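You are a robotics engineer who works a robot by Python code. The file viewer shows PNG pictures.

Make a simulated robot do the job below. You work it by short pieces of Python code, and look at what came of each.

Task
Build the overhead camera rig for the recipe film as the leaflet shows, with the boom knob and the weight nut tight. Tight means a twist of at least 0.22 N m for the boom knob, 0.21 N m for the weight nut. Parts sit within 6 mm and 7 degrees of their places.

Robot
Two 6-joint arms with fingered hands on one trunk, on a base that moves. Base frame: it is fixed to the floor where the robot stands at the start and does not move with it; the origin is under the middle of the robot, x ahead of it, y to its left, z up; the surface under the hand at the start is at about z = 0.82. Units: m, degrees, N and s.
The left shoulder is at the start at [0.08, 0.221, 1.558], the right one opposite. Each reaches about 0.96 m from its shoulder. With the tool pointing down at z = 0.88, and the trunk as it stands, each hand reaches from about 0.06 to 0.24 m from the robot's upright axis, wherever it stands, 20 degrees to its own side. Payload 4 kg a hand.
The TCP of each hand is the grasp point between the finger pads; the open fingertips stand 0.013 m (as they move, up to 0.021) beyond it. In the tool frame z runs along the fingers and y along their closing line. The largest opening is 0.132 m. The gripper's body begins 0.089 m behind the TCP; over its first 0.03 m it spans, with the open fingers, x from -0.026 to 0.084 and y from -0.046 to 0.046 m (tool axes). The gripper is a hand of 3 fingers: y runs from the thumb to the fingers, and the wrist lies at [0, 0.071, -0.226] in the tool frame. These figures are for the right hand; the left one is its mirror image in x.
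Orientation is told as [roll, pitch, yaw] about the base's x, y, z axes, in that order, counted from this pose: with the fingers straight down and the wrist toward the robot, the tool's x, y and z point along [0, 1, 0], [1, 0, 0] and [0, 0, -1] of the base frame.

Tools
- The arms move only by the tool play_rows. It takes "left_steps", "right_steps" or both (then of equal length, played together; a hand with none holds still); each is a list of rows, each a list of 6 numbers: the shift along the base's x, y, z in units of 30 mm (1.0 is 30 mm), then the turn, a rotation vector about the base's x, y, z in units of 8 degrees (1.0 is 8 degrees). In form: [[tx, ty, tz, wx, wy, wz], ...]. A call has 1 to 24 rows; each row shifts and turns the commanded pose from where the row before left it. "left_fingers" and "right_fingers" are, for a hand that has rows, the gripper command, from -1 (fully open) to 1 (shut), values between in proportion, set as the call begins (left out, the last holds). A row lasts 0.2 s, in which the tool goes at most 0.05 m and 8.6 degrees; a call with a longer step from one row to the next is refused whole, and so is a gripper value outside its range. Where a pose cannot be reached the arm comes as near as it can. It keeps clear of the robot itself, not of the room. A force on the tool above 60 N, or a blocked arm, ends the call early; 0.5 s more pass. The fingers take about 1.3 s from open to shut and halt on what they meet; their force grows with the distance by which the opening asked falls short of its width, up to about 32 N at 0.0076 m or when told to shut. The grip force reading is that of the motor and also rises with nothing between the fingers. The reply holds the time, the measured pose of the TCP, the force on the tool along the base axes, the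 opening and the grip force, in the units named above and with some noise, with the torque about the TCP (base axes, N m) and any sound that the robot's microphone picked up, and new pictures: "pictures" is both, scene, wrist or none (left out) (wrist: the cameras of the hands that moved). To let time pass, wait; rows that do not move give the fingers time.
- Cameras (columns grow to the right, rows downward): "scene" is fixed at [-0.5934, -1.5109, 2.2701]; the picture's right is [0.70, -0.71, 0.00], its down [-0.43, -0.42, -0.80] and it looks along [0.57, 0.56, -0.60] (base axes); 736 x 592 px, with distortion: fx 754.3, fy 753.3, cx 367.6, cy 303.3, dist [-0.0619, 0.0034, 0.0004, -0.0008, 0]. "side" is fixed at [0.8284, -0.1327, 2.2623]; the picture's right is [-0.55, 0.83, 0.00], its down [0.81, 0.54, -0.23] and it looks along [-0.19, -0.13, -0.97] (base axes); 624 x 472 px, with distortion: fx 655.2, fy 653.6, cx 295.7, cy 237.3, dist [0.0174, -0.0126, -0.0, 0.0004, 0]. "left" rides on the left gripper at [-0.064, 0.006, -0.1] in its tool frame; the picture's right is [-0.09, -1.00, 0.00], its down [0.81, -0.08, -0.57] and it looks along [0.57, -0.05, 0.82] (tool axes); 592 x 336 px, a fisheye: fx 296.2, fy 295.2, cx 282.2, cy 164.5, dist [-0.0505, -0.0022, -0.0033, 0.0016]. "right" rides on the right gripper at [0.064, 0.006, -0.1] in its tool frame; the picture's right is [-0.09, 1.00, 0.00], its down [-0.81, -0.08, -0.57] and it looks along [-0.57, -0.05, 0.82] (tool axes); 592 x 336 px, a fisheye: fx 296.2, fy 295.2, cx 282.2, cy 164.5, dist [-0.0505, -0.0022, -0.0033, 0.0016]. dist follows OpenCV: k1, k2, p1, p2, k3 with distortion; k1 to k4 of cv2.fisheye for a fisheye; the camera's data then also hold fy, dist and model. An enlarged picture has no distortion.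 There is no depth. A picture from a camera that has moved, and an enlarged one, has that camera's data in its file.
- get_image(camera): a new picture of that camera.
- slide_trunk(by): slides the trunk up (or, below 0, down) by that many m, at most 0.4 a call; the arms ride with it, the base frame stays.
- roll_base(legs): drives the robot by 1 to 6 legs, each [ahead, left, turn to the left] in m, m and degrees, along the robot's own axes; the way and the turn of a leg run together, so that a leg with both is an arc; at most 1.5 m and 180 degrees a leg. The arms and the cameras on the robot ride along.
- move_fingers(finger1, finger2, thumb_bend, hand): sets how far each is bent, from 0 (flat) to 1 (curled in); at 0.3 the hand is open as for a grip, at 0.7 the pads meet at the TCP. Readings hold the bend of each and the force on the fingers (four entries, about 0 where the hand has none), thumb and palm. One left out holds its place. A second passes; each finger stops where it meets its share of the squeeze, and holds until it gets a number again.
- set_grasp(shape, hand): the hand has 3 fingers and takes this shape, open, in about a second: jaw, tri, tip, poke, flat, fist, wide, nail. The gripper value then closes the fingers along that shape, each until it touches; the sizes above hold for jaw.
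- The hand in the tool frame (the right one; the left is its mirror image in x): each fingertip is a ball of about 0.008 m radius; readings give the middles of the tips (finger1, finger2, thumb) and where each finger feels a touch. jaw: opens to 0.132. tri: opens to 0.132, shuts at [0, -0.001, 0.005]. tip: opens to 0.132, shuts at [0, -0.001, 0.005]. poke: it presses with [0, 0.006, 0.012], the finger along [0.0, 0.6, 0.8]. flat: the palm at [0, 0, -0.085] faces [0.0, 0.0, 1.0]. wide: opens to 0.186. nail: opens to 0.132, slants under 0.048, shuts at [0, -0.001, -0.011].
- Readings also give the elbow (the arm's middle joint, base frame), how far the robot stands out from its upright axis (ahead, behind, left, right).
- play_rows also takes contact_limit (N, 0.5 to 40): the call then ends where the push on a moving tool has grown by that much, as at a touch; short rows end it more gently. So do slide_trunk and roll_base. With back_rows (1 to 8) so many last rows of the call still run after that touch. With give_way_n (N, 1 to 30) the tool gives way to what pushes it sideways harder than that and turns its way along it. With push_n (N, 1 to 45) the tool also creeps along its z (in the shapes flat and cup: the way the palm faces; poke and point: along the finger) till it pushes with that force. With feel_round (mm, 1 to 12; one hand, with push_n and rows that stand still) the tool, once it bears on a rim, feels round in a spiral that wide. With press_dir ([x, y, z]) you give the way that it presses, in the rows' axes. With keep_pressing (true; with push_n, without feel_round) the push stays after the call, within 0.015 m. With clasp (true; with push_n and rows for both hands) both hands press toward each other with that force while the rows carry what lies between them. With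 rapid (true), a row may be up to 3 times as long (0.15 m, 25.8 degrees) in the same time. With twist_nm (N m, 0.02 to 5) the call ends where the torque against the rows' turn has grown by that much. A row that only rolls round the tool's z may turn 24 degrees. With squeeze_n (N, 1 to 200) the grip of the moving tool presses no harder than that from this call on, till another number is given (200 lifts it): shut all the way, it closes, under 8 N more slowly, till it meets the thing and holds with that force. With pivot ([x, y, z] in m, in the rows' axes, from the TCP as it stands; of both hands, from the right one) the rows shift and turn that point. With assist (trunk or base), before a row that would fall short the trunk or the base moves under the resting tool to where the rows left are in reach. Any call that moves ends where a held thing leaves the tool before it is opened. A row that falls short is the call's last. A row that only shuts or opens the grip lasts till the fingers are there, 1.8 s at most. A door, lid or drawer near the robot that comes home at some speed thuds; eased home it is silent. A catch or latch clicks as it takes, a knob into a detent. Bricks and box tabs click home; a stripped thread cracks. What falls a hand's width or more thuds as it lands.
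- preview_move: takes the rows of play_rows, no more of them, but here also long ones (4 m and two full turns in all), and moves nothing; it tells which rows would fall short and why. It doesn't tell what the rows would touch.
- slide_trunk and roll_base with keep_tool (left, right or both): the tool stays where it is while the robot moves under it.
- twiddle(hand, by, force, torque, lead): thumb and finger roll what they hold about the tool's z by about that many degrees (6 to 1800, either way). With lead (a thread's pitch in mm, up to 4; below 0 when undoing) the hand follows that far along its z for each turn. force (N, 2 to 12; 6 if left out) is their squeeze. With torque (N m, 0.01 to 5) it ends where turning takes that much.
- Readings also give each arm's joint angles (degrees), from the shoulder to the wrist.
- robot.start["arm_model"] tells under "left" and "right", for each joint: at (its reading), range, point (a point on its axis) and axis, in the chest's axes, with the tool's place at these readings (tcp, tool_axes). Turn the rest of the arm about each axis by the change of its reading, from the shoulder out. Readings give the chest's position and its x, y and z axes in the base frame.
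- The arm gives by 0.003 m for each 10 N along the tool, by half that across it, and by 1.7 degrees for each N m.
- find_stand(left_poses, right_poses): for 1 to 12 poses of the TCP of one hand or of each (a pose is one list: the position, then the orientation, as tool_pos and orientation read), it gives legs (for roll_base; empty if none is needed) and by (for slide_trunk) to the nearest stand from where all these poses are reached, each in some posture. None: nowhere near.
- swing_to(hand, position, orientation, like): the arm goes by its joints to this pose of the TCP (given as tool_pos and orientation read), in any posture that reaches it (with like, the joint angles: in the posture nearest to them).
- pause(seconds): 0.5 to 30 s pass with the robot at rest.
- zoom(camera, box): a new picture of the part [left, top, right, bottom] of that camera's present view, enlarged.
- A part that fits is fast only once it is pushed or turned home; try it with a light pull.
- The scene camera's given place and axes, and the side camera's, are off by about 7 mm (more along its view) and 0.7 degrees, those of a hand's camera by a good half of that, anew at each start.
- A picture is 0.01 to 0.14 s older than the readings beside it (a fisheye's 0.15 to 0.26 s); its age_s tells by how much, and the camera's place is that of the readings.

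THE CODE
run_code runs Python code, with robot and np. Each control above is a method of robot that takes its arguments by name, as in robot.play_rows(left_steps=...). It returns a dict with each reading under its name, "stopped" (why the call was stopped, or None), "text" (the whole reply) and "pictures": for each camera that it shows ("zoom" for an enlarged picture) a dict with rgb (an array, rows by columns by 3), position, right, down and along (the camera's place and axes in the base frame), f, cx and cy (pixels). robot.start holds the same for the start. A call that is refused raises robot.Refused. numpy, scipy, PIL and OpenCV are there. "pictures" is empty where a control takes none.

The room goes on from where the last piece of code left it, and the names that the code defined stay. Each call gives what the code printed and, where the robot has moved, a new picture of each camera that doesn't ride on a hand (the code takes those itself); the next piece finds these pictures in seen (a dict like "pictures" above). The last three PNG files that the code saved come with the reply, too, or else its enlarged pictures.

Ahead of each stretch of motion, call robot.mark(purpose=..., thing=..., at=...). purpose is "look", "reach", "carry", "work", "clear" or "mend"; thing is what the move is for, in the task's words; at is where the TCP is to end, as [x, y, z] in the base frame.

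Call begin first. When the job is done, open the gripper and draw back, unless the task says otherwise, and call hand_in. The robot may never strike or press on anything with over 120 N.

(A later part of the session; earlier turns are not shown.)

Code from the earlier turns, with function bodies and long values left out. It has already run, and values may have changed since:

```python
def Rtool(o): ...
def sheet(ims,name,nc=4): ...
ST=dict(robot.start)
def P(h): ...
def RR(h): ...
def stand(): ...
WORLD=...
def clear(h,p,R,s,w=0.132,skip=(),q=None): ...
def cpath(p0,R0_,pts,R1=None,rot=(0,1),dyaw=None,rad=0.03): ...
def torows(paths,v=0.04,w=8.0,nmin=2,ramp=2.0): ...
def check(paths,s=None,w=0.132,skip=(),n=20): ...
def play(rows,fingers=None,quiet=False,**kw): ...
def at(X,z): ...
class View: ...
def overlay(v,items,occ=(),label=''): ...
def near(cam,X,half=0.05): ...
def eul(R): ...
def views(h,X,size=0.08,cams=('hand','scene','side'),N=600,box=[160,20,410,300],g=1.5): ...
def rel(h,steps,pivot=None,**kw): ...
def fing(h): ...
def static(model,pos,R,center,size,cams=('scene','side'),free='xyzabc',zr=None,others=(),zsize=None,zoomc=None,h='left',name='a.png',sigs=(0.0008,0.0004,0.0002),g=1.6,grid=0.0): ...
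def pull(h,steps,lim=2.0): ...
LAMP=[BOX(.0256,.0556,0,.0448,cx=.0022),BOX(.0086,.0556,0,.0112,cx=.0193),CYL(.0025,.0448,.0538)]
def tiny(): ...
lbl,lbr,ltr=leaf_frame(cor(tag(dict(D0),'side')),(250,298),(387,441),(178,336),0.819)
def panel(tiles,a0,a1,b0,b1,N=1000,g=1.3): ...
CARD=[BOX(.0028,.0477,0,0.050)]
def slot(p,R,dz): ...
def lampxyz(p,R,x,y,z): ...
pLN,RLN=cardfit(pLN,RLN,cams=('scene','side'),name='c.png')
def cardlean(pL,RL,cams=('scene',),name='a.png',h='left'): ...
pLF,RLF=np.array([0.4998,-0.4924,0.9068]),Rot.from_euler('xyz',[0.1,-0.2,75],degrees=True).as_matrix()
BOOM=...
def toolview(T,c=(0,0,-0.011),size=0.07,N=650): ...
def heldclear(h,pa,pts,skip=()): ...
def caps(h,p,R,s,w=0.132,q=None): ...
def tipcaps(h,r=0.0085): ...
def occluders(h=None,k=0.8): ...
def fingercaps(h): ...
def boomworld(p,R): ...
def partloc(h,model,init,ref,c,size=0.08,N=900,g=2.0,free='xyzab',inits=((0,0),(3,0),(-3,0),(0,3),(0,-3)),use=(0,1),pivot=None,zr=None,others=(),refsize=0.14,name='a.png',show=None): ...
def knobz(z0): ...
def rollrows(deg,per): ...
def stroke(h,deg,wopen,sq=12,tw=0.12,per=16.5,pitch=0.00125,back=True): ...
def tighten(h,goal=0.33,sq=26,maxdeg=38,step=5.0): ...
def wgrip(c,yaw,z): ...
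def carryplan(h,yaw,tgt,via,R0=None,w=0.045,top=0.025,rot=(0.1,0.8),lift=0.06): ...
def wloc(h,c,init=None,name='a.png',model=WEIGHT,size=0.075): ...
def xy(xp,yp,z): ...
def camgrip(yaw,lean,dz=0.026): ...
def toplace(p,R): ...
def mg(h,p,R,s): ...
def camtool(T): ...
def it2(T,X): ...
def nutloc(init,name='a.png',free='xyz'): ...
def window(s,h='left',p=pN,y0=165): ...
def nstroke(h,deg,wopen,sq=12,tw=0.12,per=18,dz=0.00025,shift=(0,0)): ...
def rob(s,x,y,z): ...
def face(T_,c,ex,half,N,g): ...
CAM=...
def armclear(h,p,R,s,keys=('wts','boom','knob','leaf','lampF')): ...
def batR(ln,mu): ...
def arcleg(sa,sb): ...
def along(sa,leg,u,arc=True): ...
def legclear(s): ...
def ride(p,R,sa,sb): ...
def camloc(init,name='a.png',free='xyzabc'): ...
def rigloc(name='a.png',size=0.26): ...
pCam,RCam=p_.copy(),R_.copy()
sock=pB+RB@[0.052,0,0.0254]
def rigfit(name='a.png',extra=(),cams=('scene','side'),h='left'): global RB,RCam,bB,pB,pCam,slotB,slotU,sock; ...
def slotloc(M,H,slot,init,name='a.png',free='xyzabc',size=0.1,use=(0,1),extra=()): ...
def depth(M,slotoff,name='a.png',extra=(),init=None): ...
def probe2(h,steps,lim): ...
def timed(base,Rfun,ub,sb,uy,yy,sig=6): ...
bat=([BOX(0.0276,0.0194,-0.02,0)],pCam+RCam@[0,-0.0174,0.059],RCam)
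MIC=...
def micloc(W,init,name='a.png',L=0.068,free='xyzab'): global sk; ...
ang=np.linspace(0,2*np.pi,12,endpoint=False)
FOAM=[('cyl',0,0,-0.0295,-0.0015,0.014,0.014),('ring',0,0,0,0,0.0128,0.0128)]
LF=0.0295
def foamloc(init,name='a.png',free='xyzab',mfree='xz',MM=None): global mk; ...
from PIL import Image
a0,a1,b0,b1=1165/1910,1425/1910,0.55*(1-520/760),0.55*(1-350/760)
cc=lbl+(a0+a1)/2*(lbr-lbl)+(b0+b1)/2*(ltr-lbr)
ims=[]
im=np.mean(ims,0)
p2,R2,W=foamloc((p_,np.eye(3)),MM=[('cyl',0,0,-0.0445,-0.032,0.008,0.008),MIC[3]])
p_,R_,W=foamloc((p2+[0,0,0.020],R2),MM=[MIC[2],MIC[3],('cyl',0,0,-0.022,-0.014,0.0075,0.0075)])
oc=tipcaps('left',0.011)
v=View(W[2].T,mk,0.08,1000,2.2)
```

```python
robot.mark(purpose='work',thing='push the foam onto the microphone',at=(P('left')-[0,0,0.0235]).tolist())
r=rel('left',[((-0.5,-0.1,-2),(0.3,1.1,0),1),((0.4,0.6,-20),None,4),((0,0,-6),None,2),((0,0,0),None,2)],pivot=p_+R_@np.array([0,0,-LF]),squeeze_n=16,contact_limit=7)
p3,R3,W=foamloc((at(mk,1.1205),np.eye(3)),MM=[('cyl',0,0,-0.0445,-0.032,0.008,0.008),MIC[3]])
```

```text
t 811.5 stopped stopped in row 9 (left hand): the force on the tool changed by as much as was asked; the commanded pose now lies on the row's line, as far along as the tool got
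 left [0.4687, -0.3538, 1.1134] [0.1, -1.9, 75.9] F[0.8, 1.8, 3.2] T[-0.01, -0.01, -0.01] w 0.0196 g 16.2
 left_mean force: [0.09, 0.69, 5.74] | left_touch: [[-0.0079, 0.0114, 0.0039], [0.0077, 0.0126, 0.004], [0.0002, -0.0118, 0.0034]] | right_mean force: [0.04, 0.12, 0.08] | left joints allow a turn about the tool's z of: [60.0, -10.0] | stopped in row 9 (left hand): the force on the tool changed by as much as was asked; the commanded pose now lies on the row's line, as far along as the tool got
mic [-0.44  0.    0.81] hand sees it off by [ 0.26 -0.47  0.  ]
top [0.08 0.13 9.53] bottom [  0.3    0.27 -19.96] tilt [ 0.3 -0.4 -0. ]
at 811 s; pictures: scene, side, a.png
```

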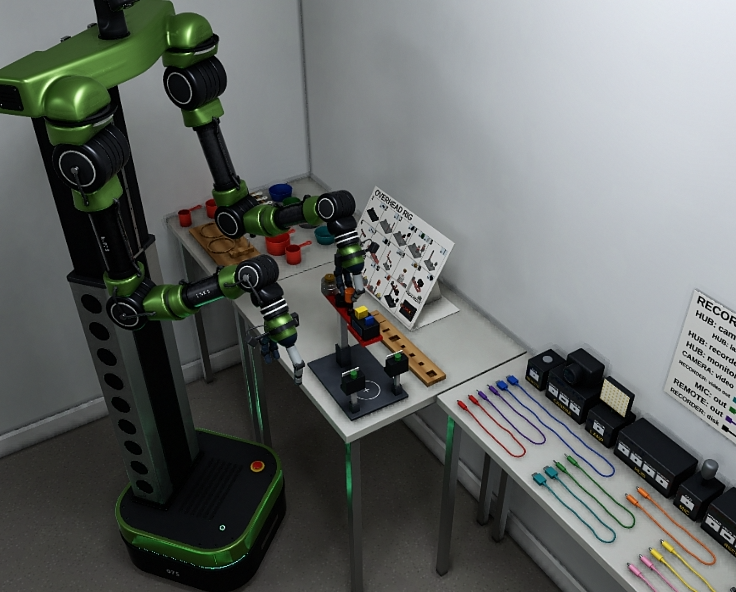

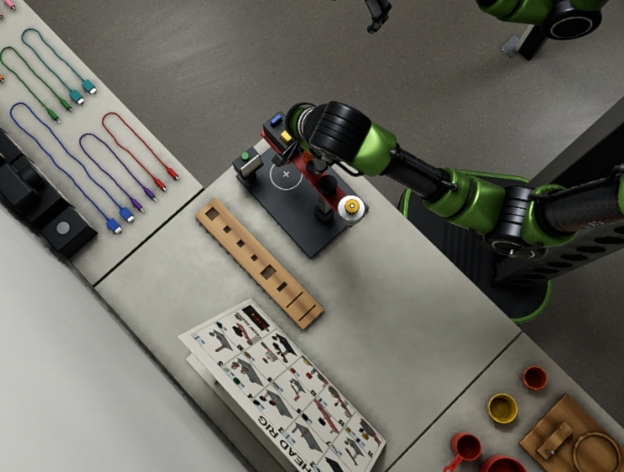

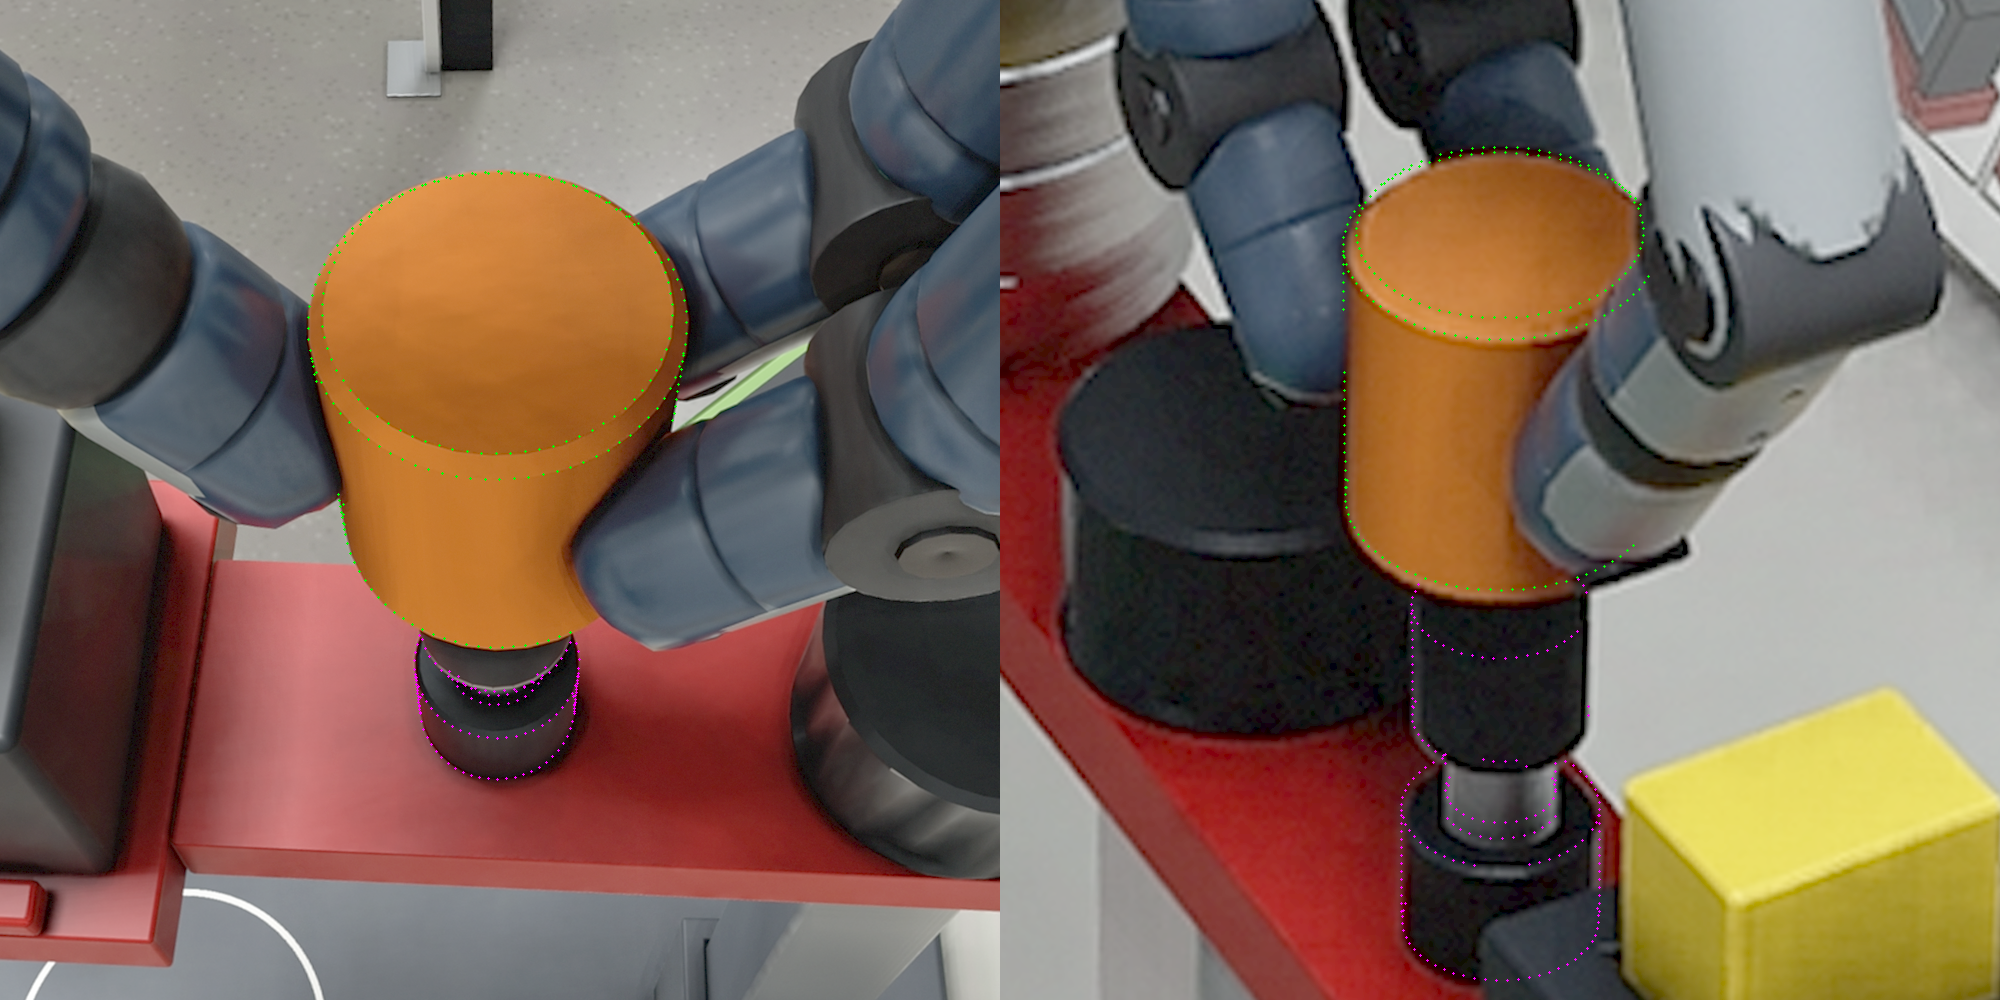

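```python
a0,a1,b0,b1=1150/1910,1490/1910,0.55*(1-725/760),0.55*(1-345/760)
cc=lbl+(a0+a1)/2*(lbr-lbl)+(b0+b1)/2*(ltr-lbr)
ims=[]
for k in range(6):
    T=near('side',cc,0.06); ims.append(panel(T,a0,a1,b0,b1,N=1900).astype(float))
LP=np.mean(ims,0); print(LP.shape)
Image.fromarray(LP.astype(np.uint8)).save('a.png')
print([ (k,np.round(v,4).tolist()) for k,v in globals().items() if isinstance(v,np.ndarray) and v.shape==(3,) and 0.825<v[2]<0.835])
print(BOOM); print(CAM)
```

```text
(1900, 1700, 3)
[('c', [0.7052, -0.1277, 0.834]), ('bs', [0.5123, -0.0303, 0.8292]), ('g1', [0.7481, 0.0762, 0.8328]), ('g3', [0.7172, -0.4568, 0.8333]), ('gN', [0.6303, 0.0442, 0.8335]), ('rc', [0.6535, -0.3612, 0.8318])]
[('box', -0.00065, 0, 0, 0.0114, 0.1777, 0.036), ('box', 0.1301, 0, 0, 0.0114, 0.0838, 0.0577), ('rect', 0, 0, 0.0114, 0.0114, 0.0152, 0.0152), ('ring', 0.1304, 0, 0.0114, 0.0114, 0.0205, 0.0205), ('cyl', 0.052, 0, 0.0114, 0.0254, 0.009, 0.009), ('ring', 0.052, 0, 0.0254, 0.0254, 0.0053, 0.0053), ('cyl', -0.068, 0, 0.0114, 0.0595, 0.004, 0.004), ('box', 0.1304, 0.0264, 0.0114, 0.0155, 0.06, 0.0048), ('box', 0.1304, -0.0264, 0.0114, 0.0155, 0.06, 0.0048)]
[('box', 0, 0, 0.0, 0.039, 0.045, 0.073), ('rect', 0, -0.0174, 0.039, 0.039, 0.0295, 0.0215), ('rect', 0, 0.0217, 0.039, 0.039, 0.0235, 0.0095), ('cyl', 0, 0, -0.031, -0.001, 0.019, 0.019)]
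at 811 s; pictures: a.png
```

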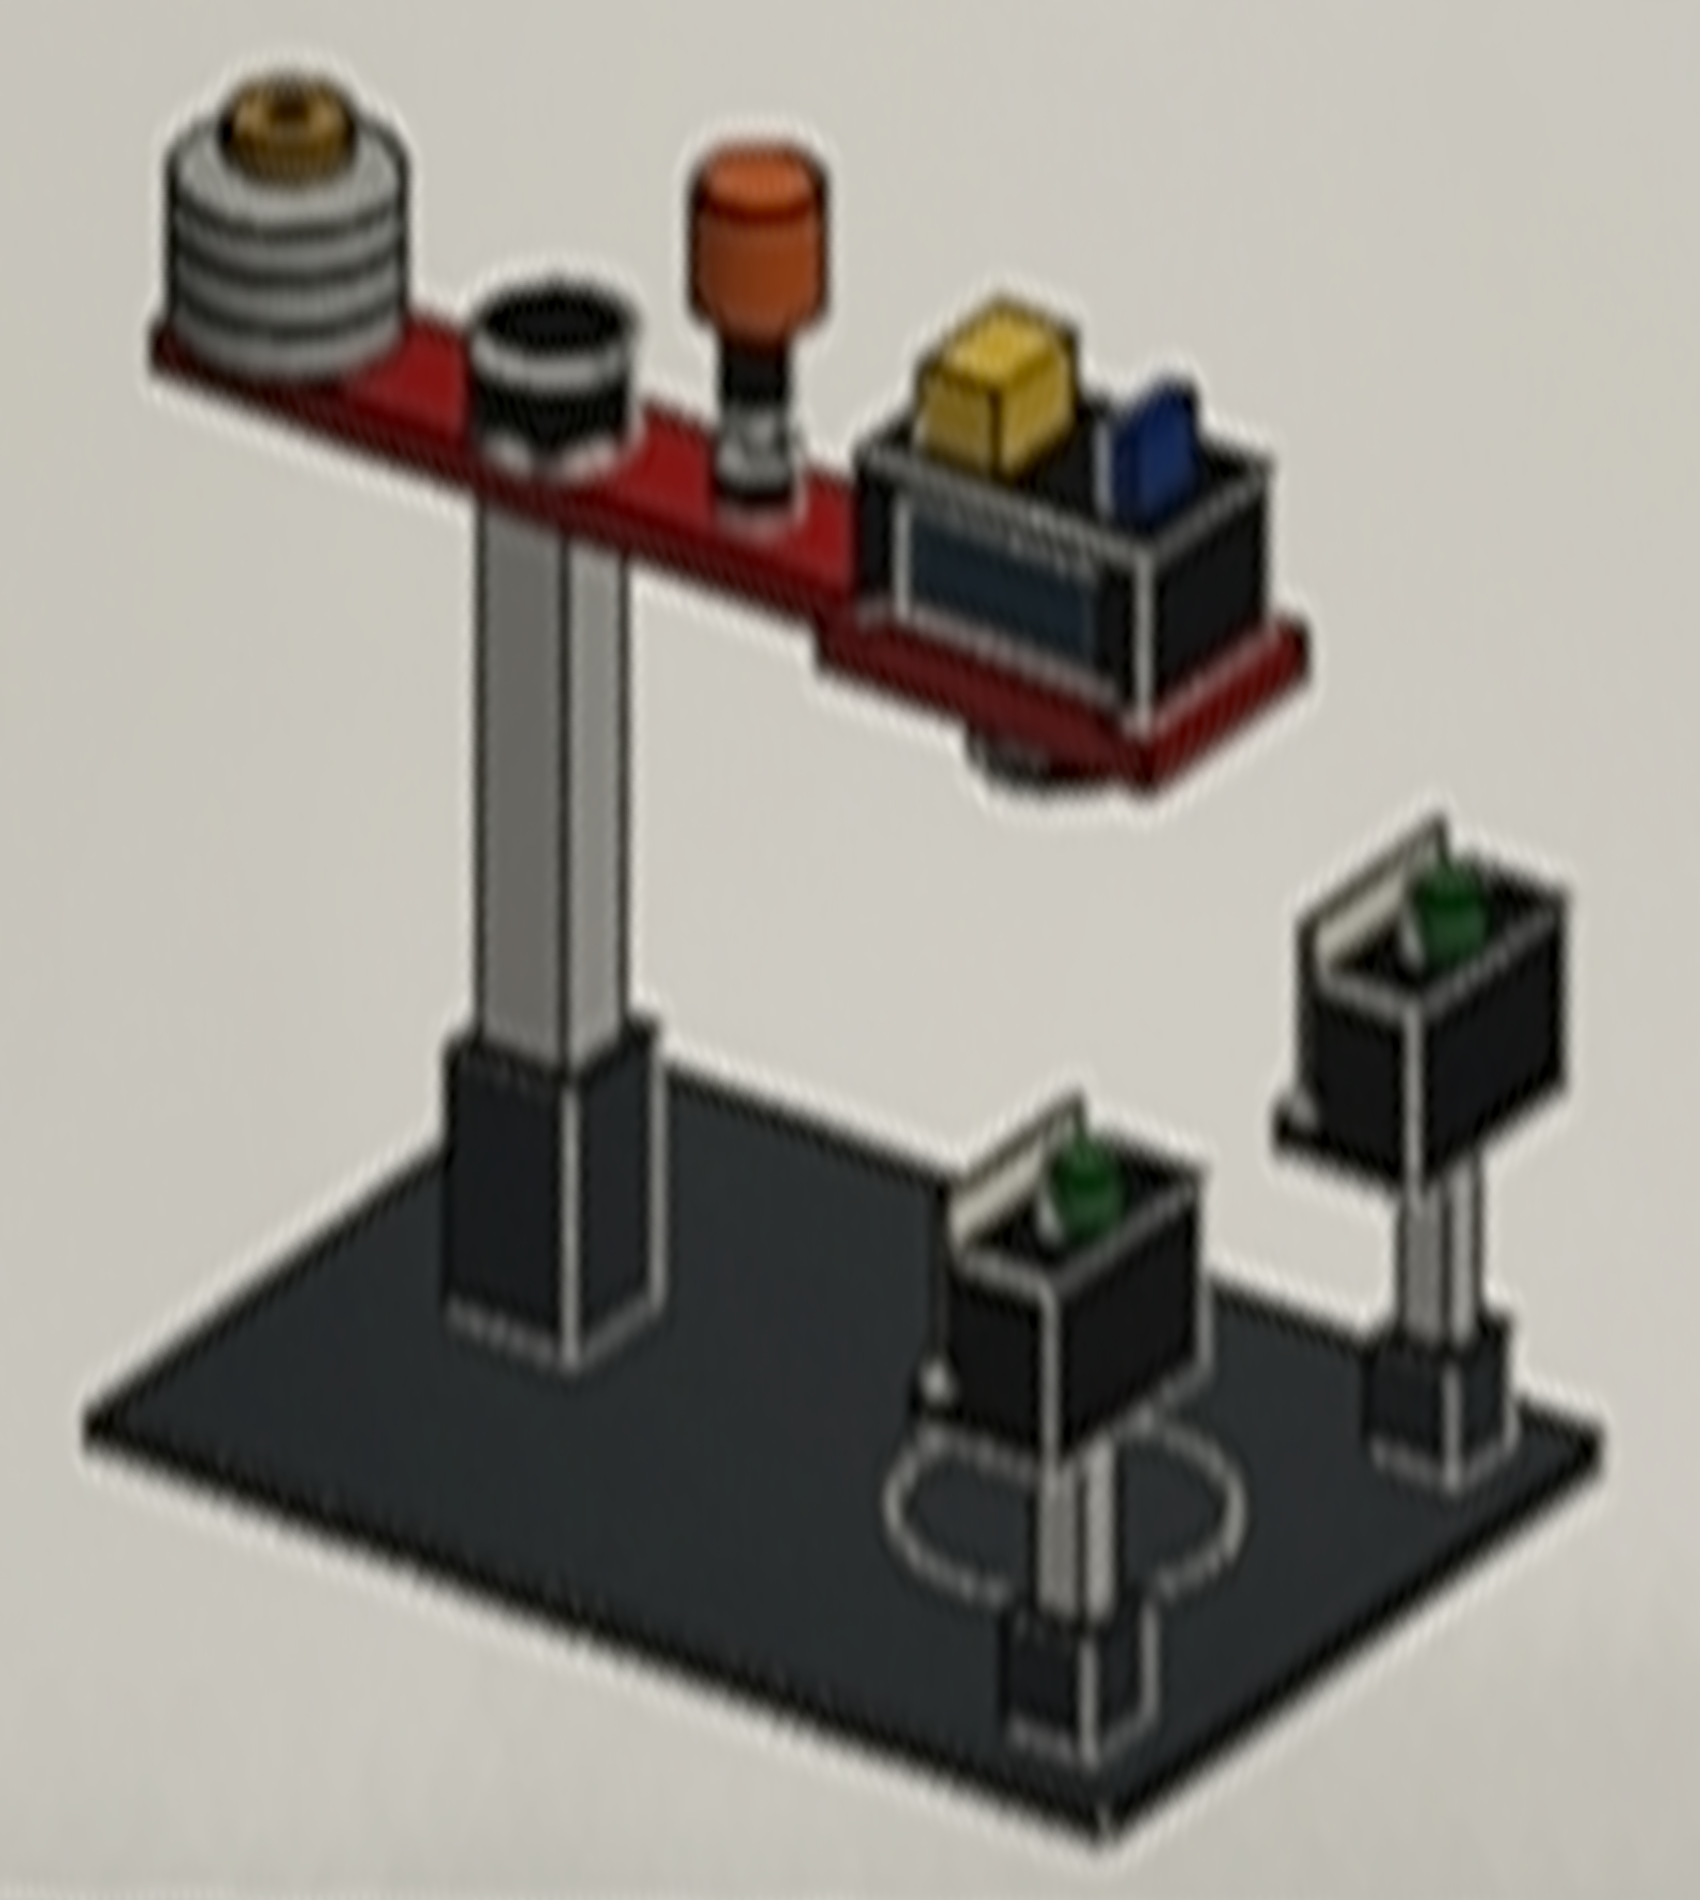

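```python
rigfit(name='b.png',extra=[bat])
```

```text
boom [ 0.4813 -0.3016  1.0315] [-1.00e-01  4.00e-01 -1.06e+02] cam [ 0.4457 -0.427   1.0421] [-4.000e-01 -1.000e-01  1.654e+02] in boom [130.3   0.3  11.4]
at 811 s; pictures: b.png
```

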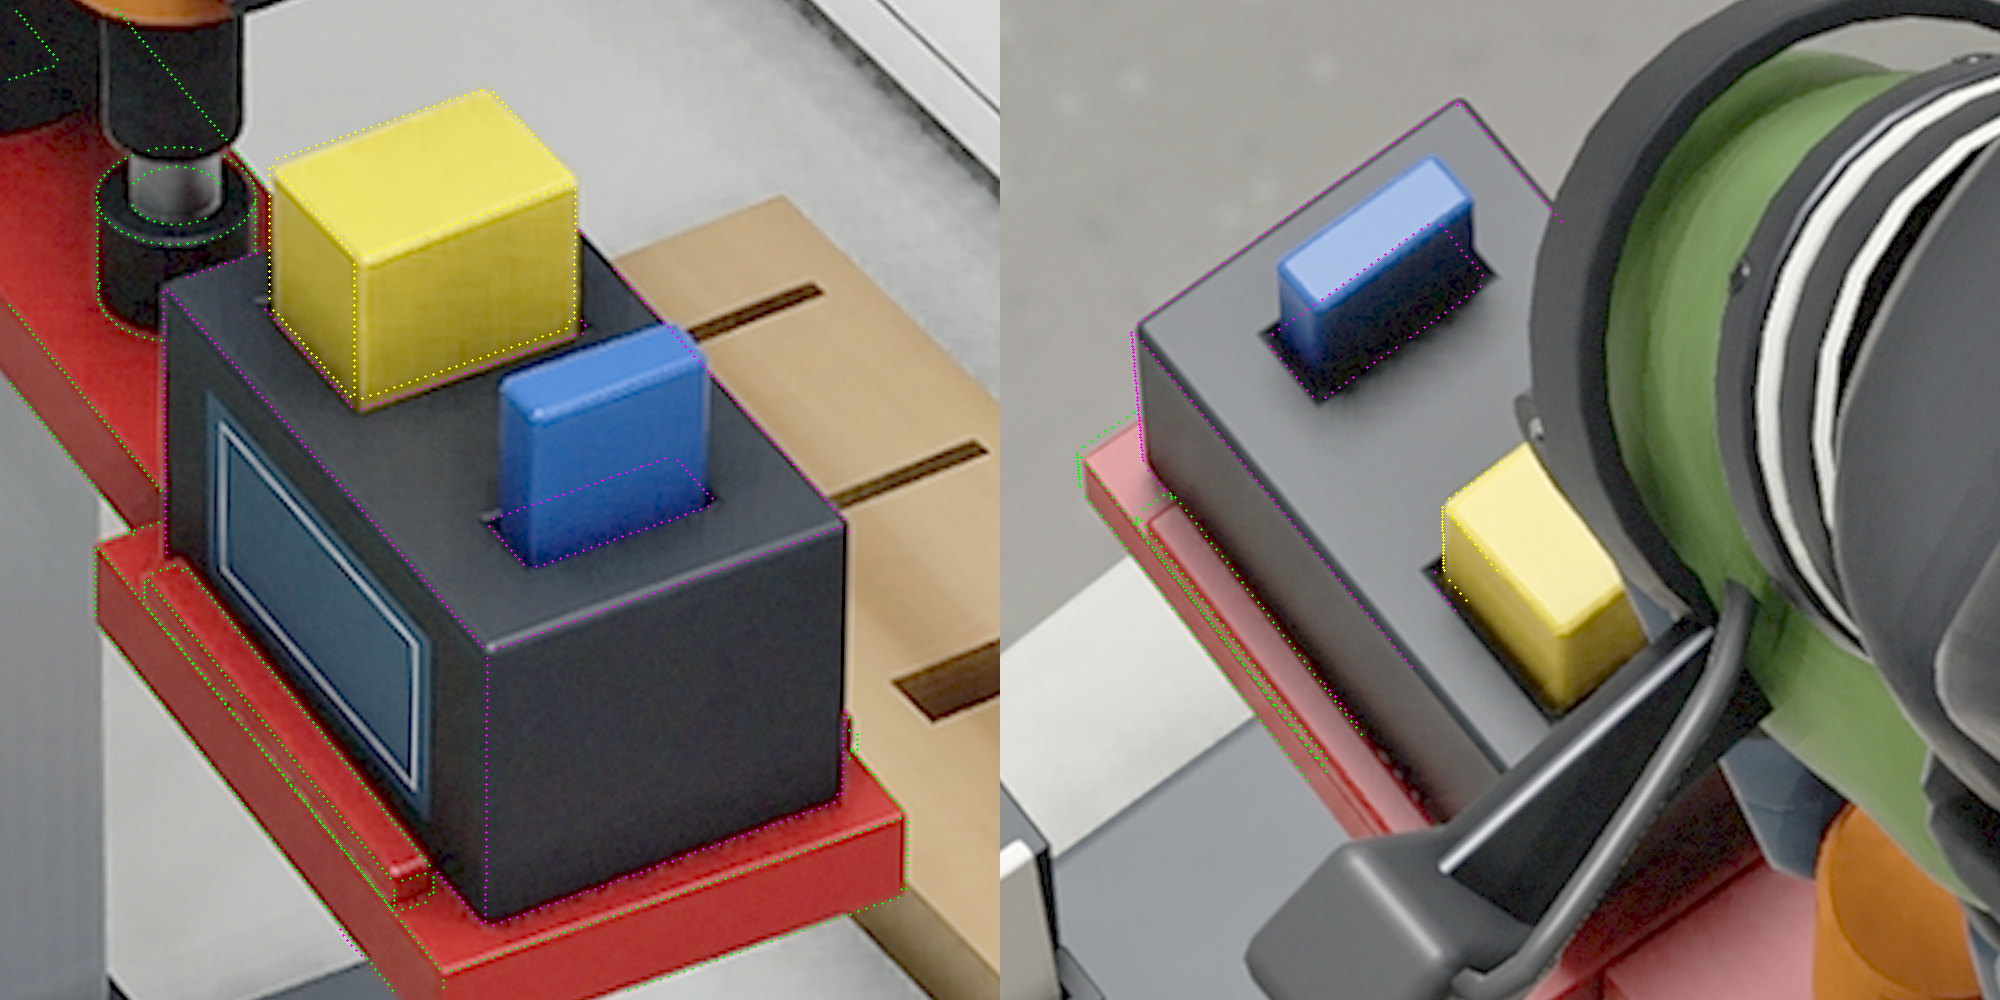

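```python
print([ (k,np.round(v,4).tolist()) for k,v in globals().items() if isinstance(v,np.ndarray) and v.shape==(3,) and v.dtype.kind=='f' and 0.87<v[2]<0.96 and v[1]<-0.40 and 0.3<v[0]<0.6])
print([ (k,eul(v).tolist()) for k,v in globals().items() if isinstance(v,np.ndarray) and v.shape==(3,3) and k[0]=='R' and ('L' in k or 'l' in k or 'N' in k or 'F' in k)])
print(LAMP,CARD); print(type(slot)); 
for k in('lampF','lampN'): print(k,WORLD[k].mean(0),WORLD[k].max(0))
tiny()
```

```text
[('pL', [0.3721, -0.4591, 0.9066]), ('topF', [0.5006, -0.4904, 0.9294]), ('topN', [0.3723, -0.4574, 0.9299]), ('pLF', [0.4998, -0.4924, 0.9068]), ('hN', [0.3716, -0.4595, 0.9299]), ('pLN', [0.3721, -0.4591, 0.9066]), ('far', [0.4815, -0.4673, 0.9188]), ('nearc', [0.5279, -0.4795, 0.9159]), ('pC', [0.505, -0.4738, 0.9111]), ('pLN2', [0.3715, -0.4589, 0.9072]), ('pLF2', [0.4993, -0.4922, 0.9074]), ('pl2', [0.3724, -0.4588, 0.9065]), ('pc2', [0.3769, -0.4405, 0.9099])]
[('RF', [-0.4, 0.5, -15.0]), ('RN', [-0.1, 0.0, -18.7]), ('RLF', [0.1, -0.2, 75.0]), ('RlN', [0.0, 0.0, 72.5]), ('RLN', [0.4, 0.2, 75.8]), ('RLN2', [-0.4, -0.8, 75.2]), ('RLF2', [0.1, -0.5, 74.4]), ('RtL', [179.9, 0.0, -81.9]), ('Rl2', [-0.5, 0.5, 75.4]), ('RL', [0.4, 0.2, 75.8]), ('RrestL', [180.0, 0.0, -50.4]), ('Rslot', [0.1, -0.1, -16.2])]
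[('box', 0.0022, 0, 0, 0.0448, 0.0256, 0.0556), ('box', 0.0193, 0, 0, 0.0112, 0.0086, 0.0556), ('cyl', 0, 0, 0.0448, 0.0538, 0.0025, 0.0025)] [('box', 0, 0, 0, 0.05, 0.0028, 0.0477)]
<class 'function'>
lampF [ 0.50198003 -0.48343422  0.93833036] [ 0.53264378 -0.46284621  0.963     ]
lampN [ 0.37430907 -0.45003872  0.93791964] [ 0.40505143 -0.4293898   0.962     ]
at 811 s; pictures: t.png
```

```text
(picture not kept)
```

```python
cardlean(pLF,RLF,cams=('scene','side'),name='a.png')
cardlean(pLN,RLN,cams=('scene',),name='b.png')
```

```text
[[12.92, 0.4, 0.0, -4.0], [12.89, 0.0, 0.0, -3.5], [12.86, 0.8, 0.0, -4.5], [12.72, -0.4, 0.0, -3.0]]
[[8.75, 0.8, 0.0, -4.0], [8.64, 0.4, 0.0, -3.5], [8.48, -0.8, 0.0, -2.5], [8.48, 0.0, 0.0, -3.0]]
at 811 s; pictures: a.png, b.png
```

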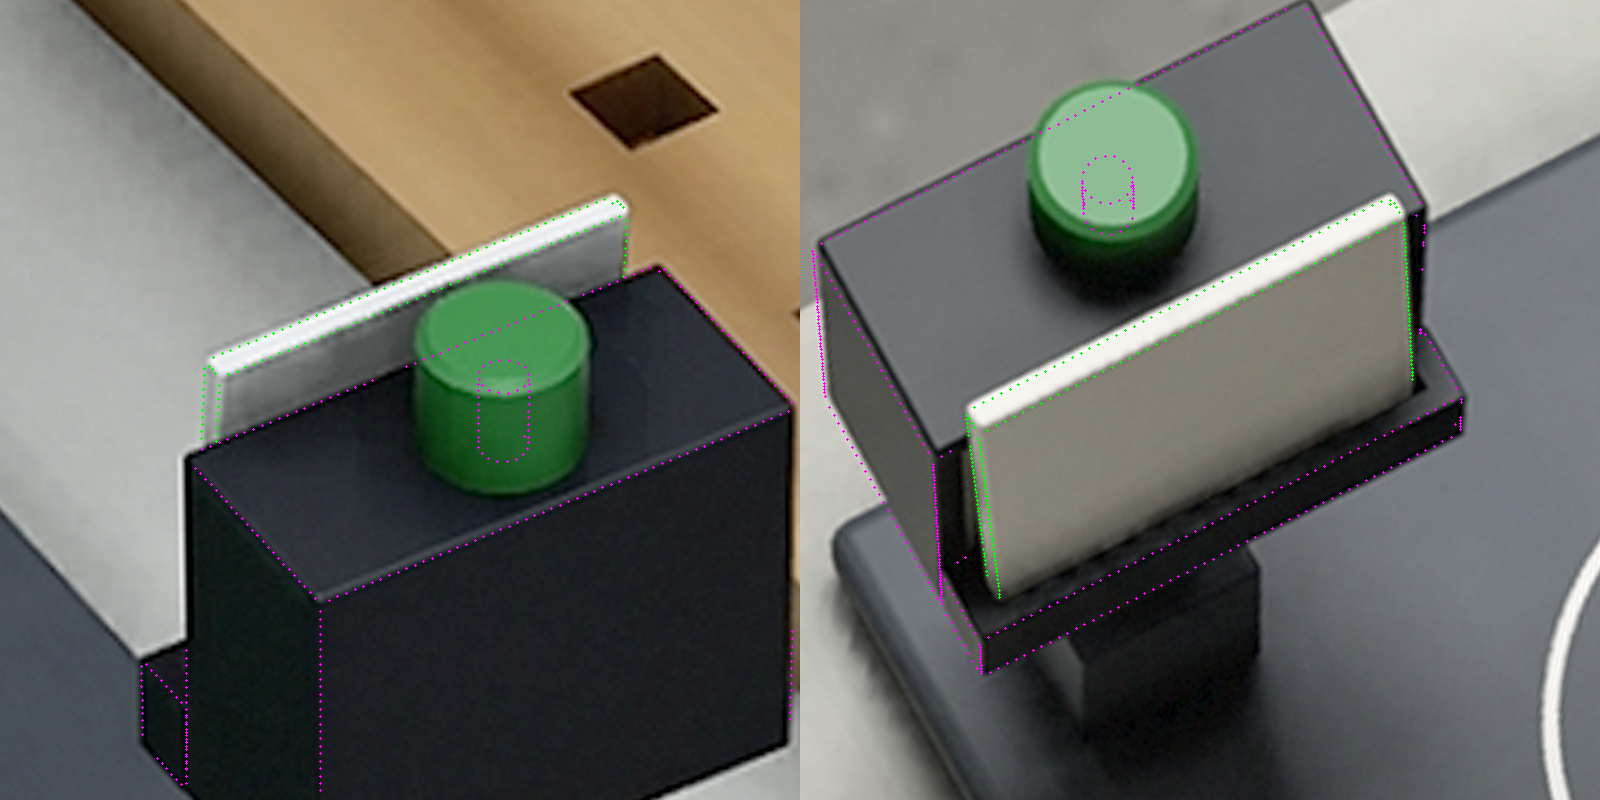

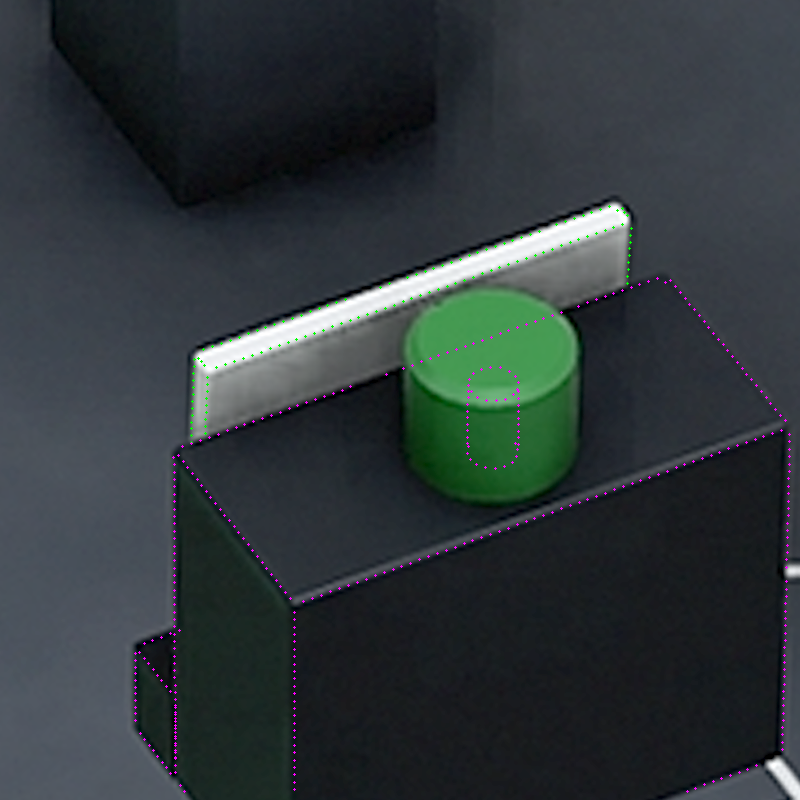

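```python
WORLD['foam']=np.array([[mk[0]+0.014*np.cos(a),mk[1]+0.014*np.sin(a),z] for a in ang for z in np.linspace(1.09,1.121,5)])
for tgt,y in (((0.34,-0.25,1.24),45),((0.36,-0.20,1.25),55),((0.62,-0.13,1.20),76),((0.58,-0.08,1.20),76),((0.33,-0.17,1.20),40)):
    pa=cpath(P('left'),RR('left'),[P('left')+[0,0,0.07],np.array(tgt)],Rtool([0,0,y]),rot=(0.25,1.0),rad=0.035)
    print(tgt,y,[clear('left',*pa[i],stand(),0.04 if i<50 else 0.132)[0] for i in range(0,201,20)]); check({'left':pa},w=0.04)
tiny()
```

```text
(0.34, -0.25, 1.24) 45 [0.006, 0.009, 0.028, 0.063, 0.077, 0.089, 0.106, 0.12, 0.131, 0.145, 0.16]
left clear (0.005, 'tip', 'foam', 10) margin 4.8 Dmax 0.481 zmin 1.113 maxjump 2.0 end [ -26.    5.  137.   30. -110.  153.]
arm-arm 0.104
(0.36, -0.2, 1.25) 55 [0.006, 0.011, 0.032, 0.068, 0.074, 0.084, 0.101, 0.122, 0.143, 0.16, 0.18]
left clear (0.005, 'tip', 'foam', 10) margin -0.5 Dmax 0.481 zmin 1.113 maxjump 2.0 end [ -23.   -1.  148.   26. -112.  158.]
arm-arm 0.15
(0.62, -0.13, 1.2) 76 [0.006, 0.016, 0.041, 0.055, 0.052, 0.061, 0.079, 0.101, 0.103, 0.113, 0.129]
left clear (0.006, 'tip', 'foam', 0) margin 2.2 Dmax 0.481 zmin 1.113 maxjump 3.0 end [  29.   -0.  135.   41. -113.  134.]
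arm-arm 0.201
(0.58, -0.08, 1.2) 76 [0.006, 0.018, 0.044, 0.051, 0.051, 0.061, 0.084, 0.088, 0.092, 0.106, 0.127]
left clear (0.006, 'tip', 'foam', 0) margin -0.1 Dmax 0.481 zmin 1.113 maxjump 4.0 end [  33.   -9.  145.   43. -115.  132.]
arm-arm 0.201
(0.33, -0.17, 1.2) 40 [0.006, 0.013, 0.036, 0.065, 0.067, 0.081, 0.099, 0.109, 0.122, 0.139, 0.16]
left clear (0.005, 'tip', 'foam', 10) margin 0.9 Dmax 0.481 zmin 1.113 maxjump 3.0 end [ -27.  -11.  146.   31. -105.  146.]
arm-arm 0.145
at 811 s; pictures: t.png
```

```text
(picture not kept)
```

```python
tg=np.array([0.345,-0.25,1.215])
robot.mark(purpose='clear',thing='orange foam and the finished rig',at=tg.tolist())
r=rel('left',[((0,0,1.5),None,1),((0,0,0),None,1)],fingers={'left':0.48}); fing('left')
pa=cpath(P('left'),RR('left'),[P('left')+[0,0,0.07],tg],Rtool([0,0,52]),rot=(0.25,1.0),rad=0.035); check({'left':pa},w=0.04)
rows=torows({'left':pa},v=0.03)['left']; z=P('left')[2]+np.cumsum(rows[:,2])*0.03; k=int(np.argmax(z>1.16))+1; print(len(rows),k,np.round(z,3))
if not r['stopped'] and ST['left_grip_width']>0.031:
    r=play({'left':rows[:k]},quiet=True)
    if not r['stopped']: r=play({'left':np.vstack([rows[k:],np.zeros((2,6))])},fingers={'left':-1})
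    rigfit(name='b.png',extra=[bat])
    pf,Rf,_=static(FOAM,at(mk,1.1205),np.eye(3),at(mk,1.095),0.11,free='xyzab',others=[(CAM,pCam,RCam),bat],name='a.png'); print('foam top from socket top',np.round((pf-sock)*1000,1))
```

```text
t 812.6 stopped None
 left [0.4678, -0.3524, 1.1129] [0.2, -2.0, 75.8] F[-0.3, -0.1, 0.1] T[0.0, 0.0, -0.02] w 0.0356 g 0.0
 left joints allow a turn about the tool's z of: [60.0, -10.0]
  tips [[-0.0121, 0.0247, 0.0052], [0.0123, 0.0251, 0.0046], [0.0008, -0.0261, 0.0041]] forces [0.0, 0.0, 0.0, 0.0, 0.0, 0.0] bend [0.6, 0.6, 0.59]
left clear (0.007, 'tip', 'foam', 0) margin 10.3 Dmax 0.48 zmin 1.113 maxjump 2.0 end [ -26.    1.  137.   25. -104.  155.]
arm-arm 0.108
10 3 [1.124 1.145 1.17  1.187 1.193 1.198 1.204 1.209 1.213 1.215]
t 815.8 stopped None
 left [0.3466, -0.2494, 1.2154] [0.0, 0.1, 52.0] F[0.6, -1.0, 0.4] T[-0.02, 0.02, 0.04] w 0.1315 g 0.1
 left_mean force: [-0.12, 0.67, 0.29] | right_mean force: [0.12, -0.21, 0.06] | left joints allow a turn about the tool's z of: [30.0, -20.0]
boom [ 0.4815 -0.3009  1.0315] [  -0.3    0.4 -106. ] cam [ 0.4453 -0.4269  1.0426] [ -0.4  -0.3 165.5] in boom [131.   -0.2  12.1]
static [ 0.4678 -0.3508  1.1209] [ 0.4 -0.1 -0. ]
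foam top from socket top [ 0.5  0.3 64.4]
at 816 s; pictures: scene, side, b.png, a.png
```

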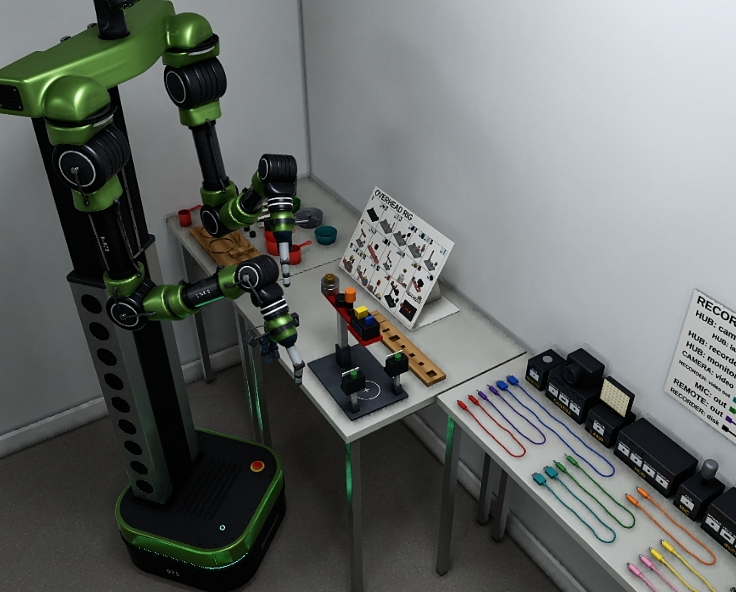

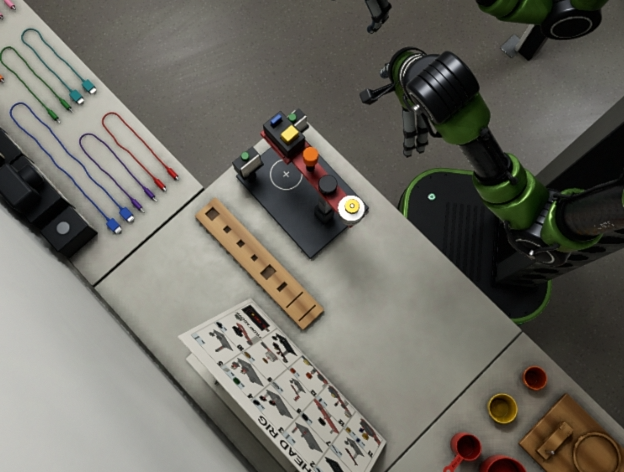

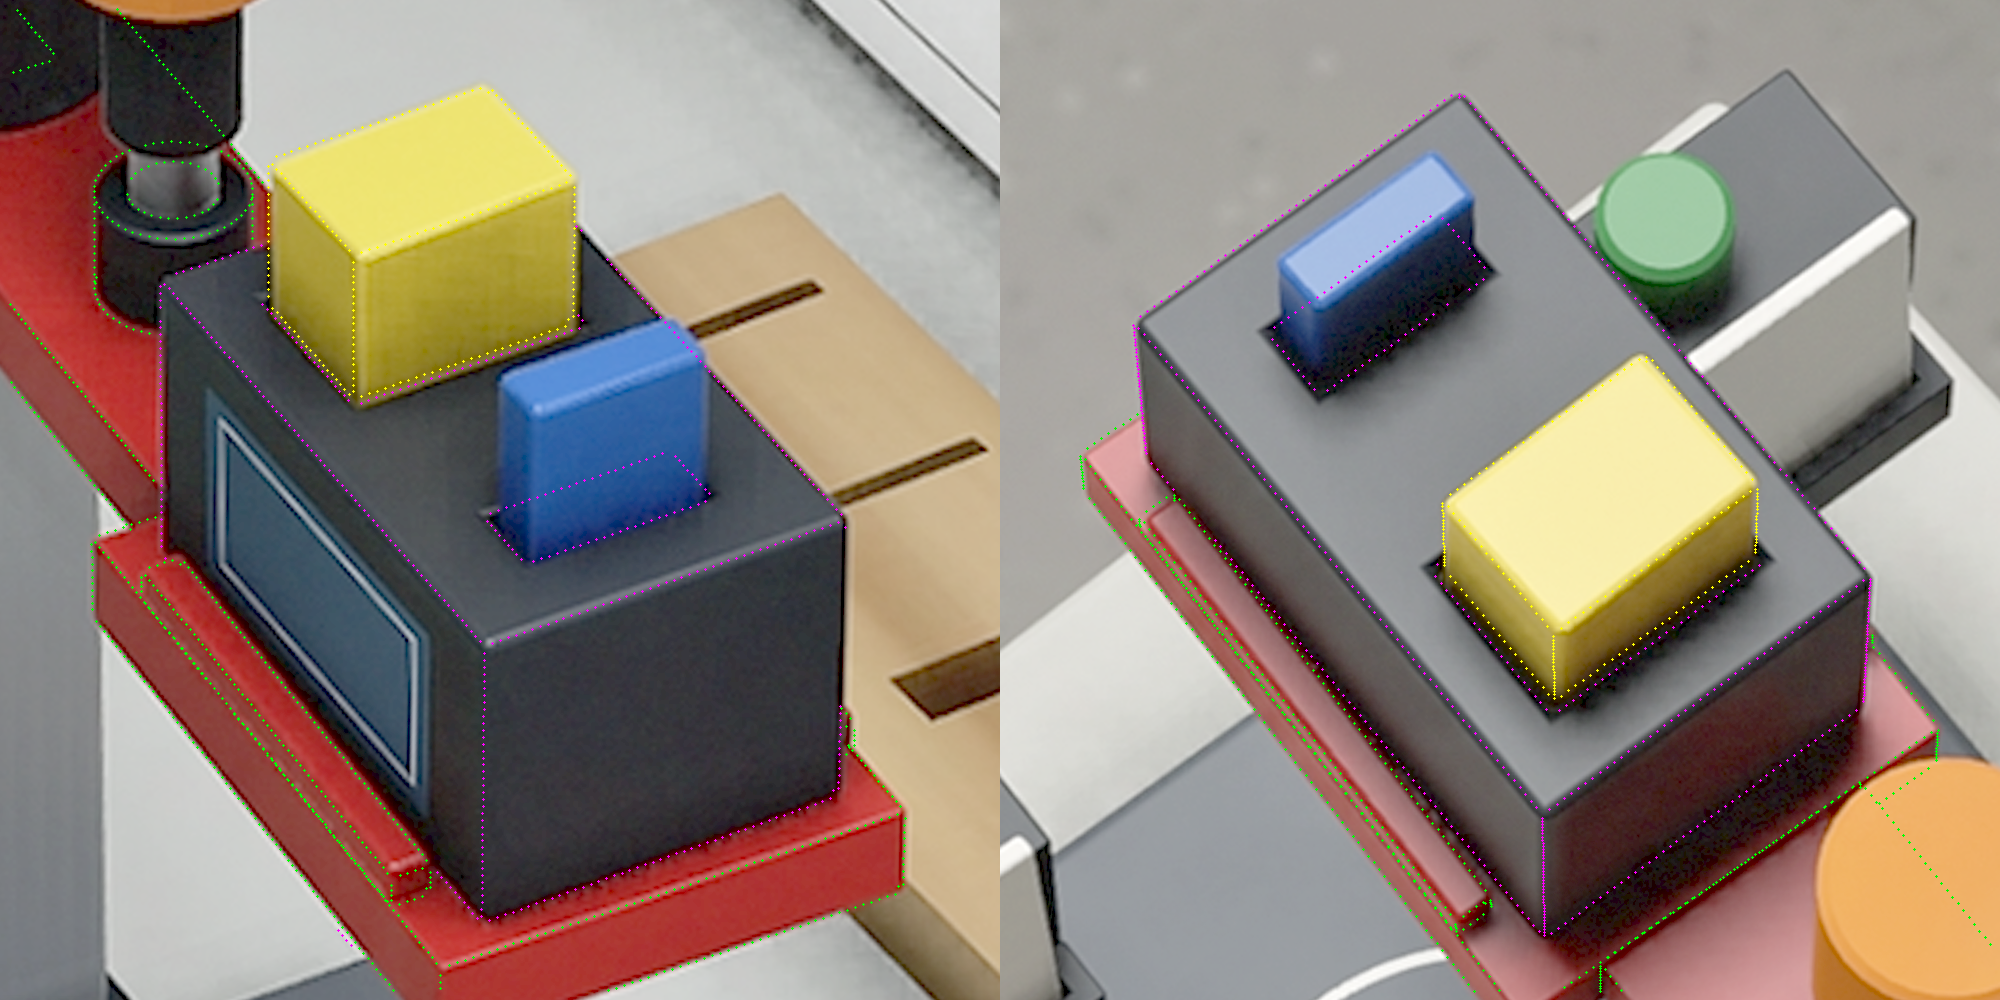

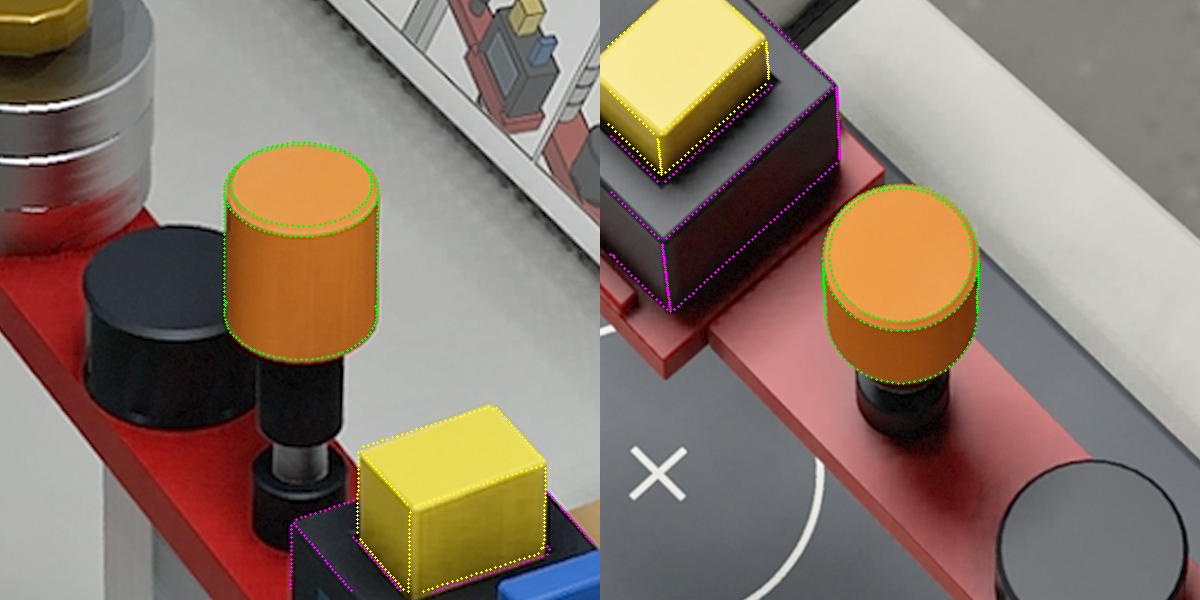

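```python
c=np.array([0.465,-0.36,0.97])
W=views('left',c,0.42,('scene','side'),1000,g=1.7)
sheet([overlay(v,[]) for v in W],'a.png',2)
ims=[]
for cam in('scene','side'):
    a=robot.start['pictures'][cam]['rgb']; b=robot.get_image(camera=cam)['pictures'][cam]['rgb']
    im=np.hstack([a,b]); ims.append(np.asarray(Image.fromarray(im).resize((1800,int(im.shape[0]*1800/im.shape[1])),Image.LANCZOS)))
Image.fromarray(np.vstack(ims)).save('b.png')
print(ST['right_tool_pos'],ST['right_grip_width'],ST['left_tool_pos'],ST['left_grip_width'])
```

```text
[0.1668, -0.4509, 1.1111] 0.0836 [0.3466, -0.2494, 1.2154] 0.1315
at 816 s; pictures: a.png, b.png
```

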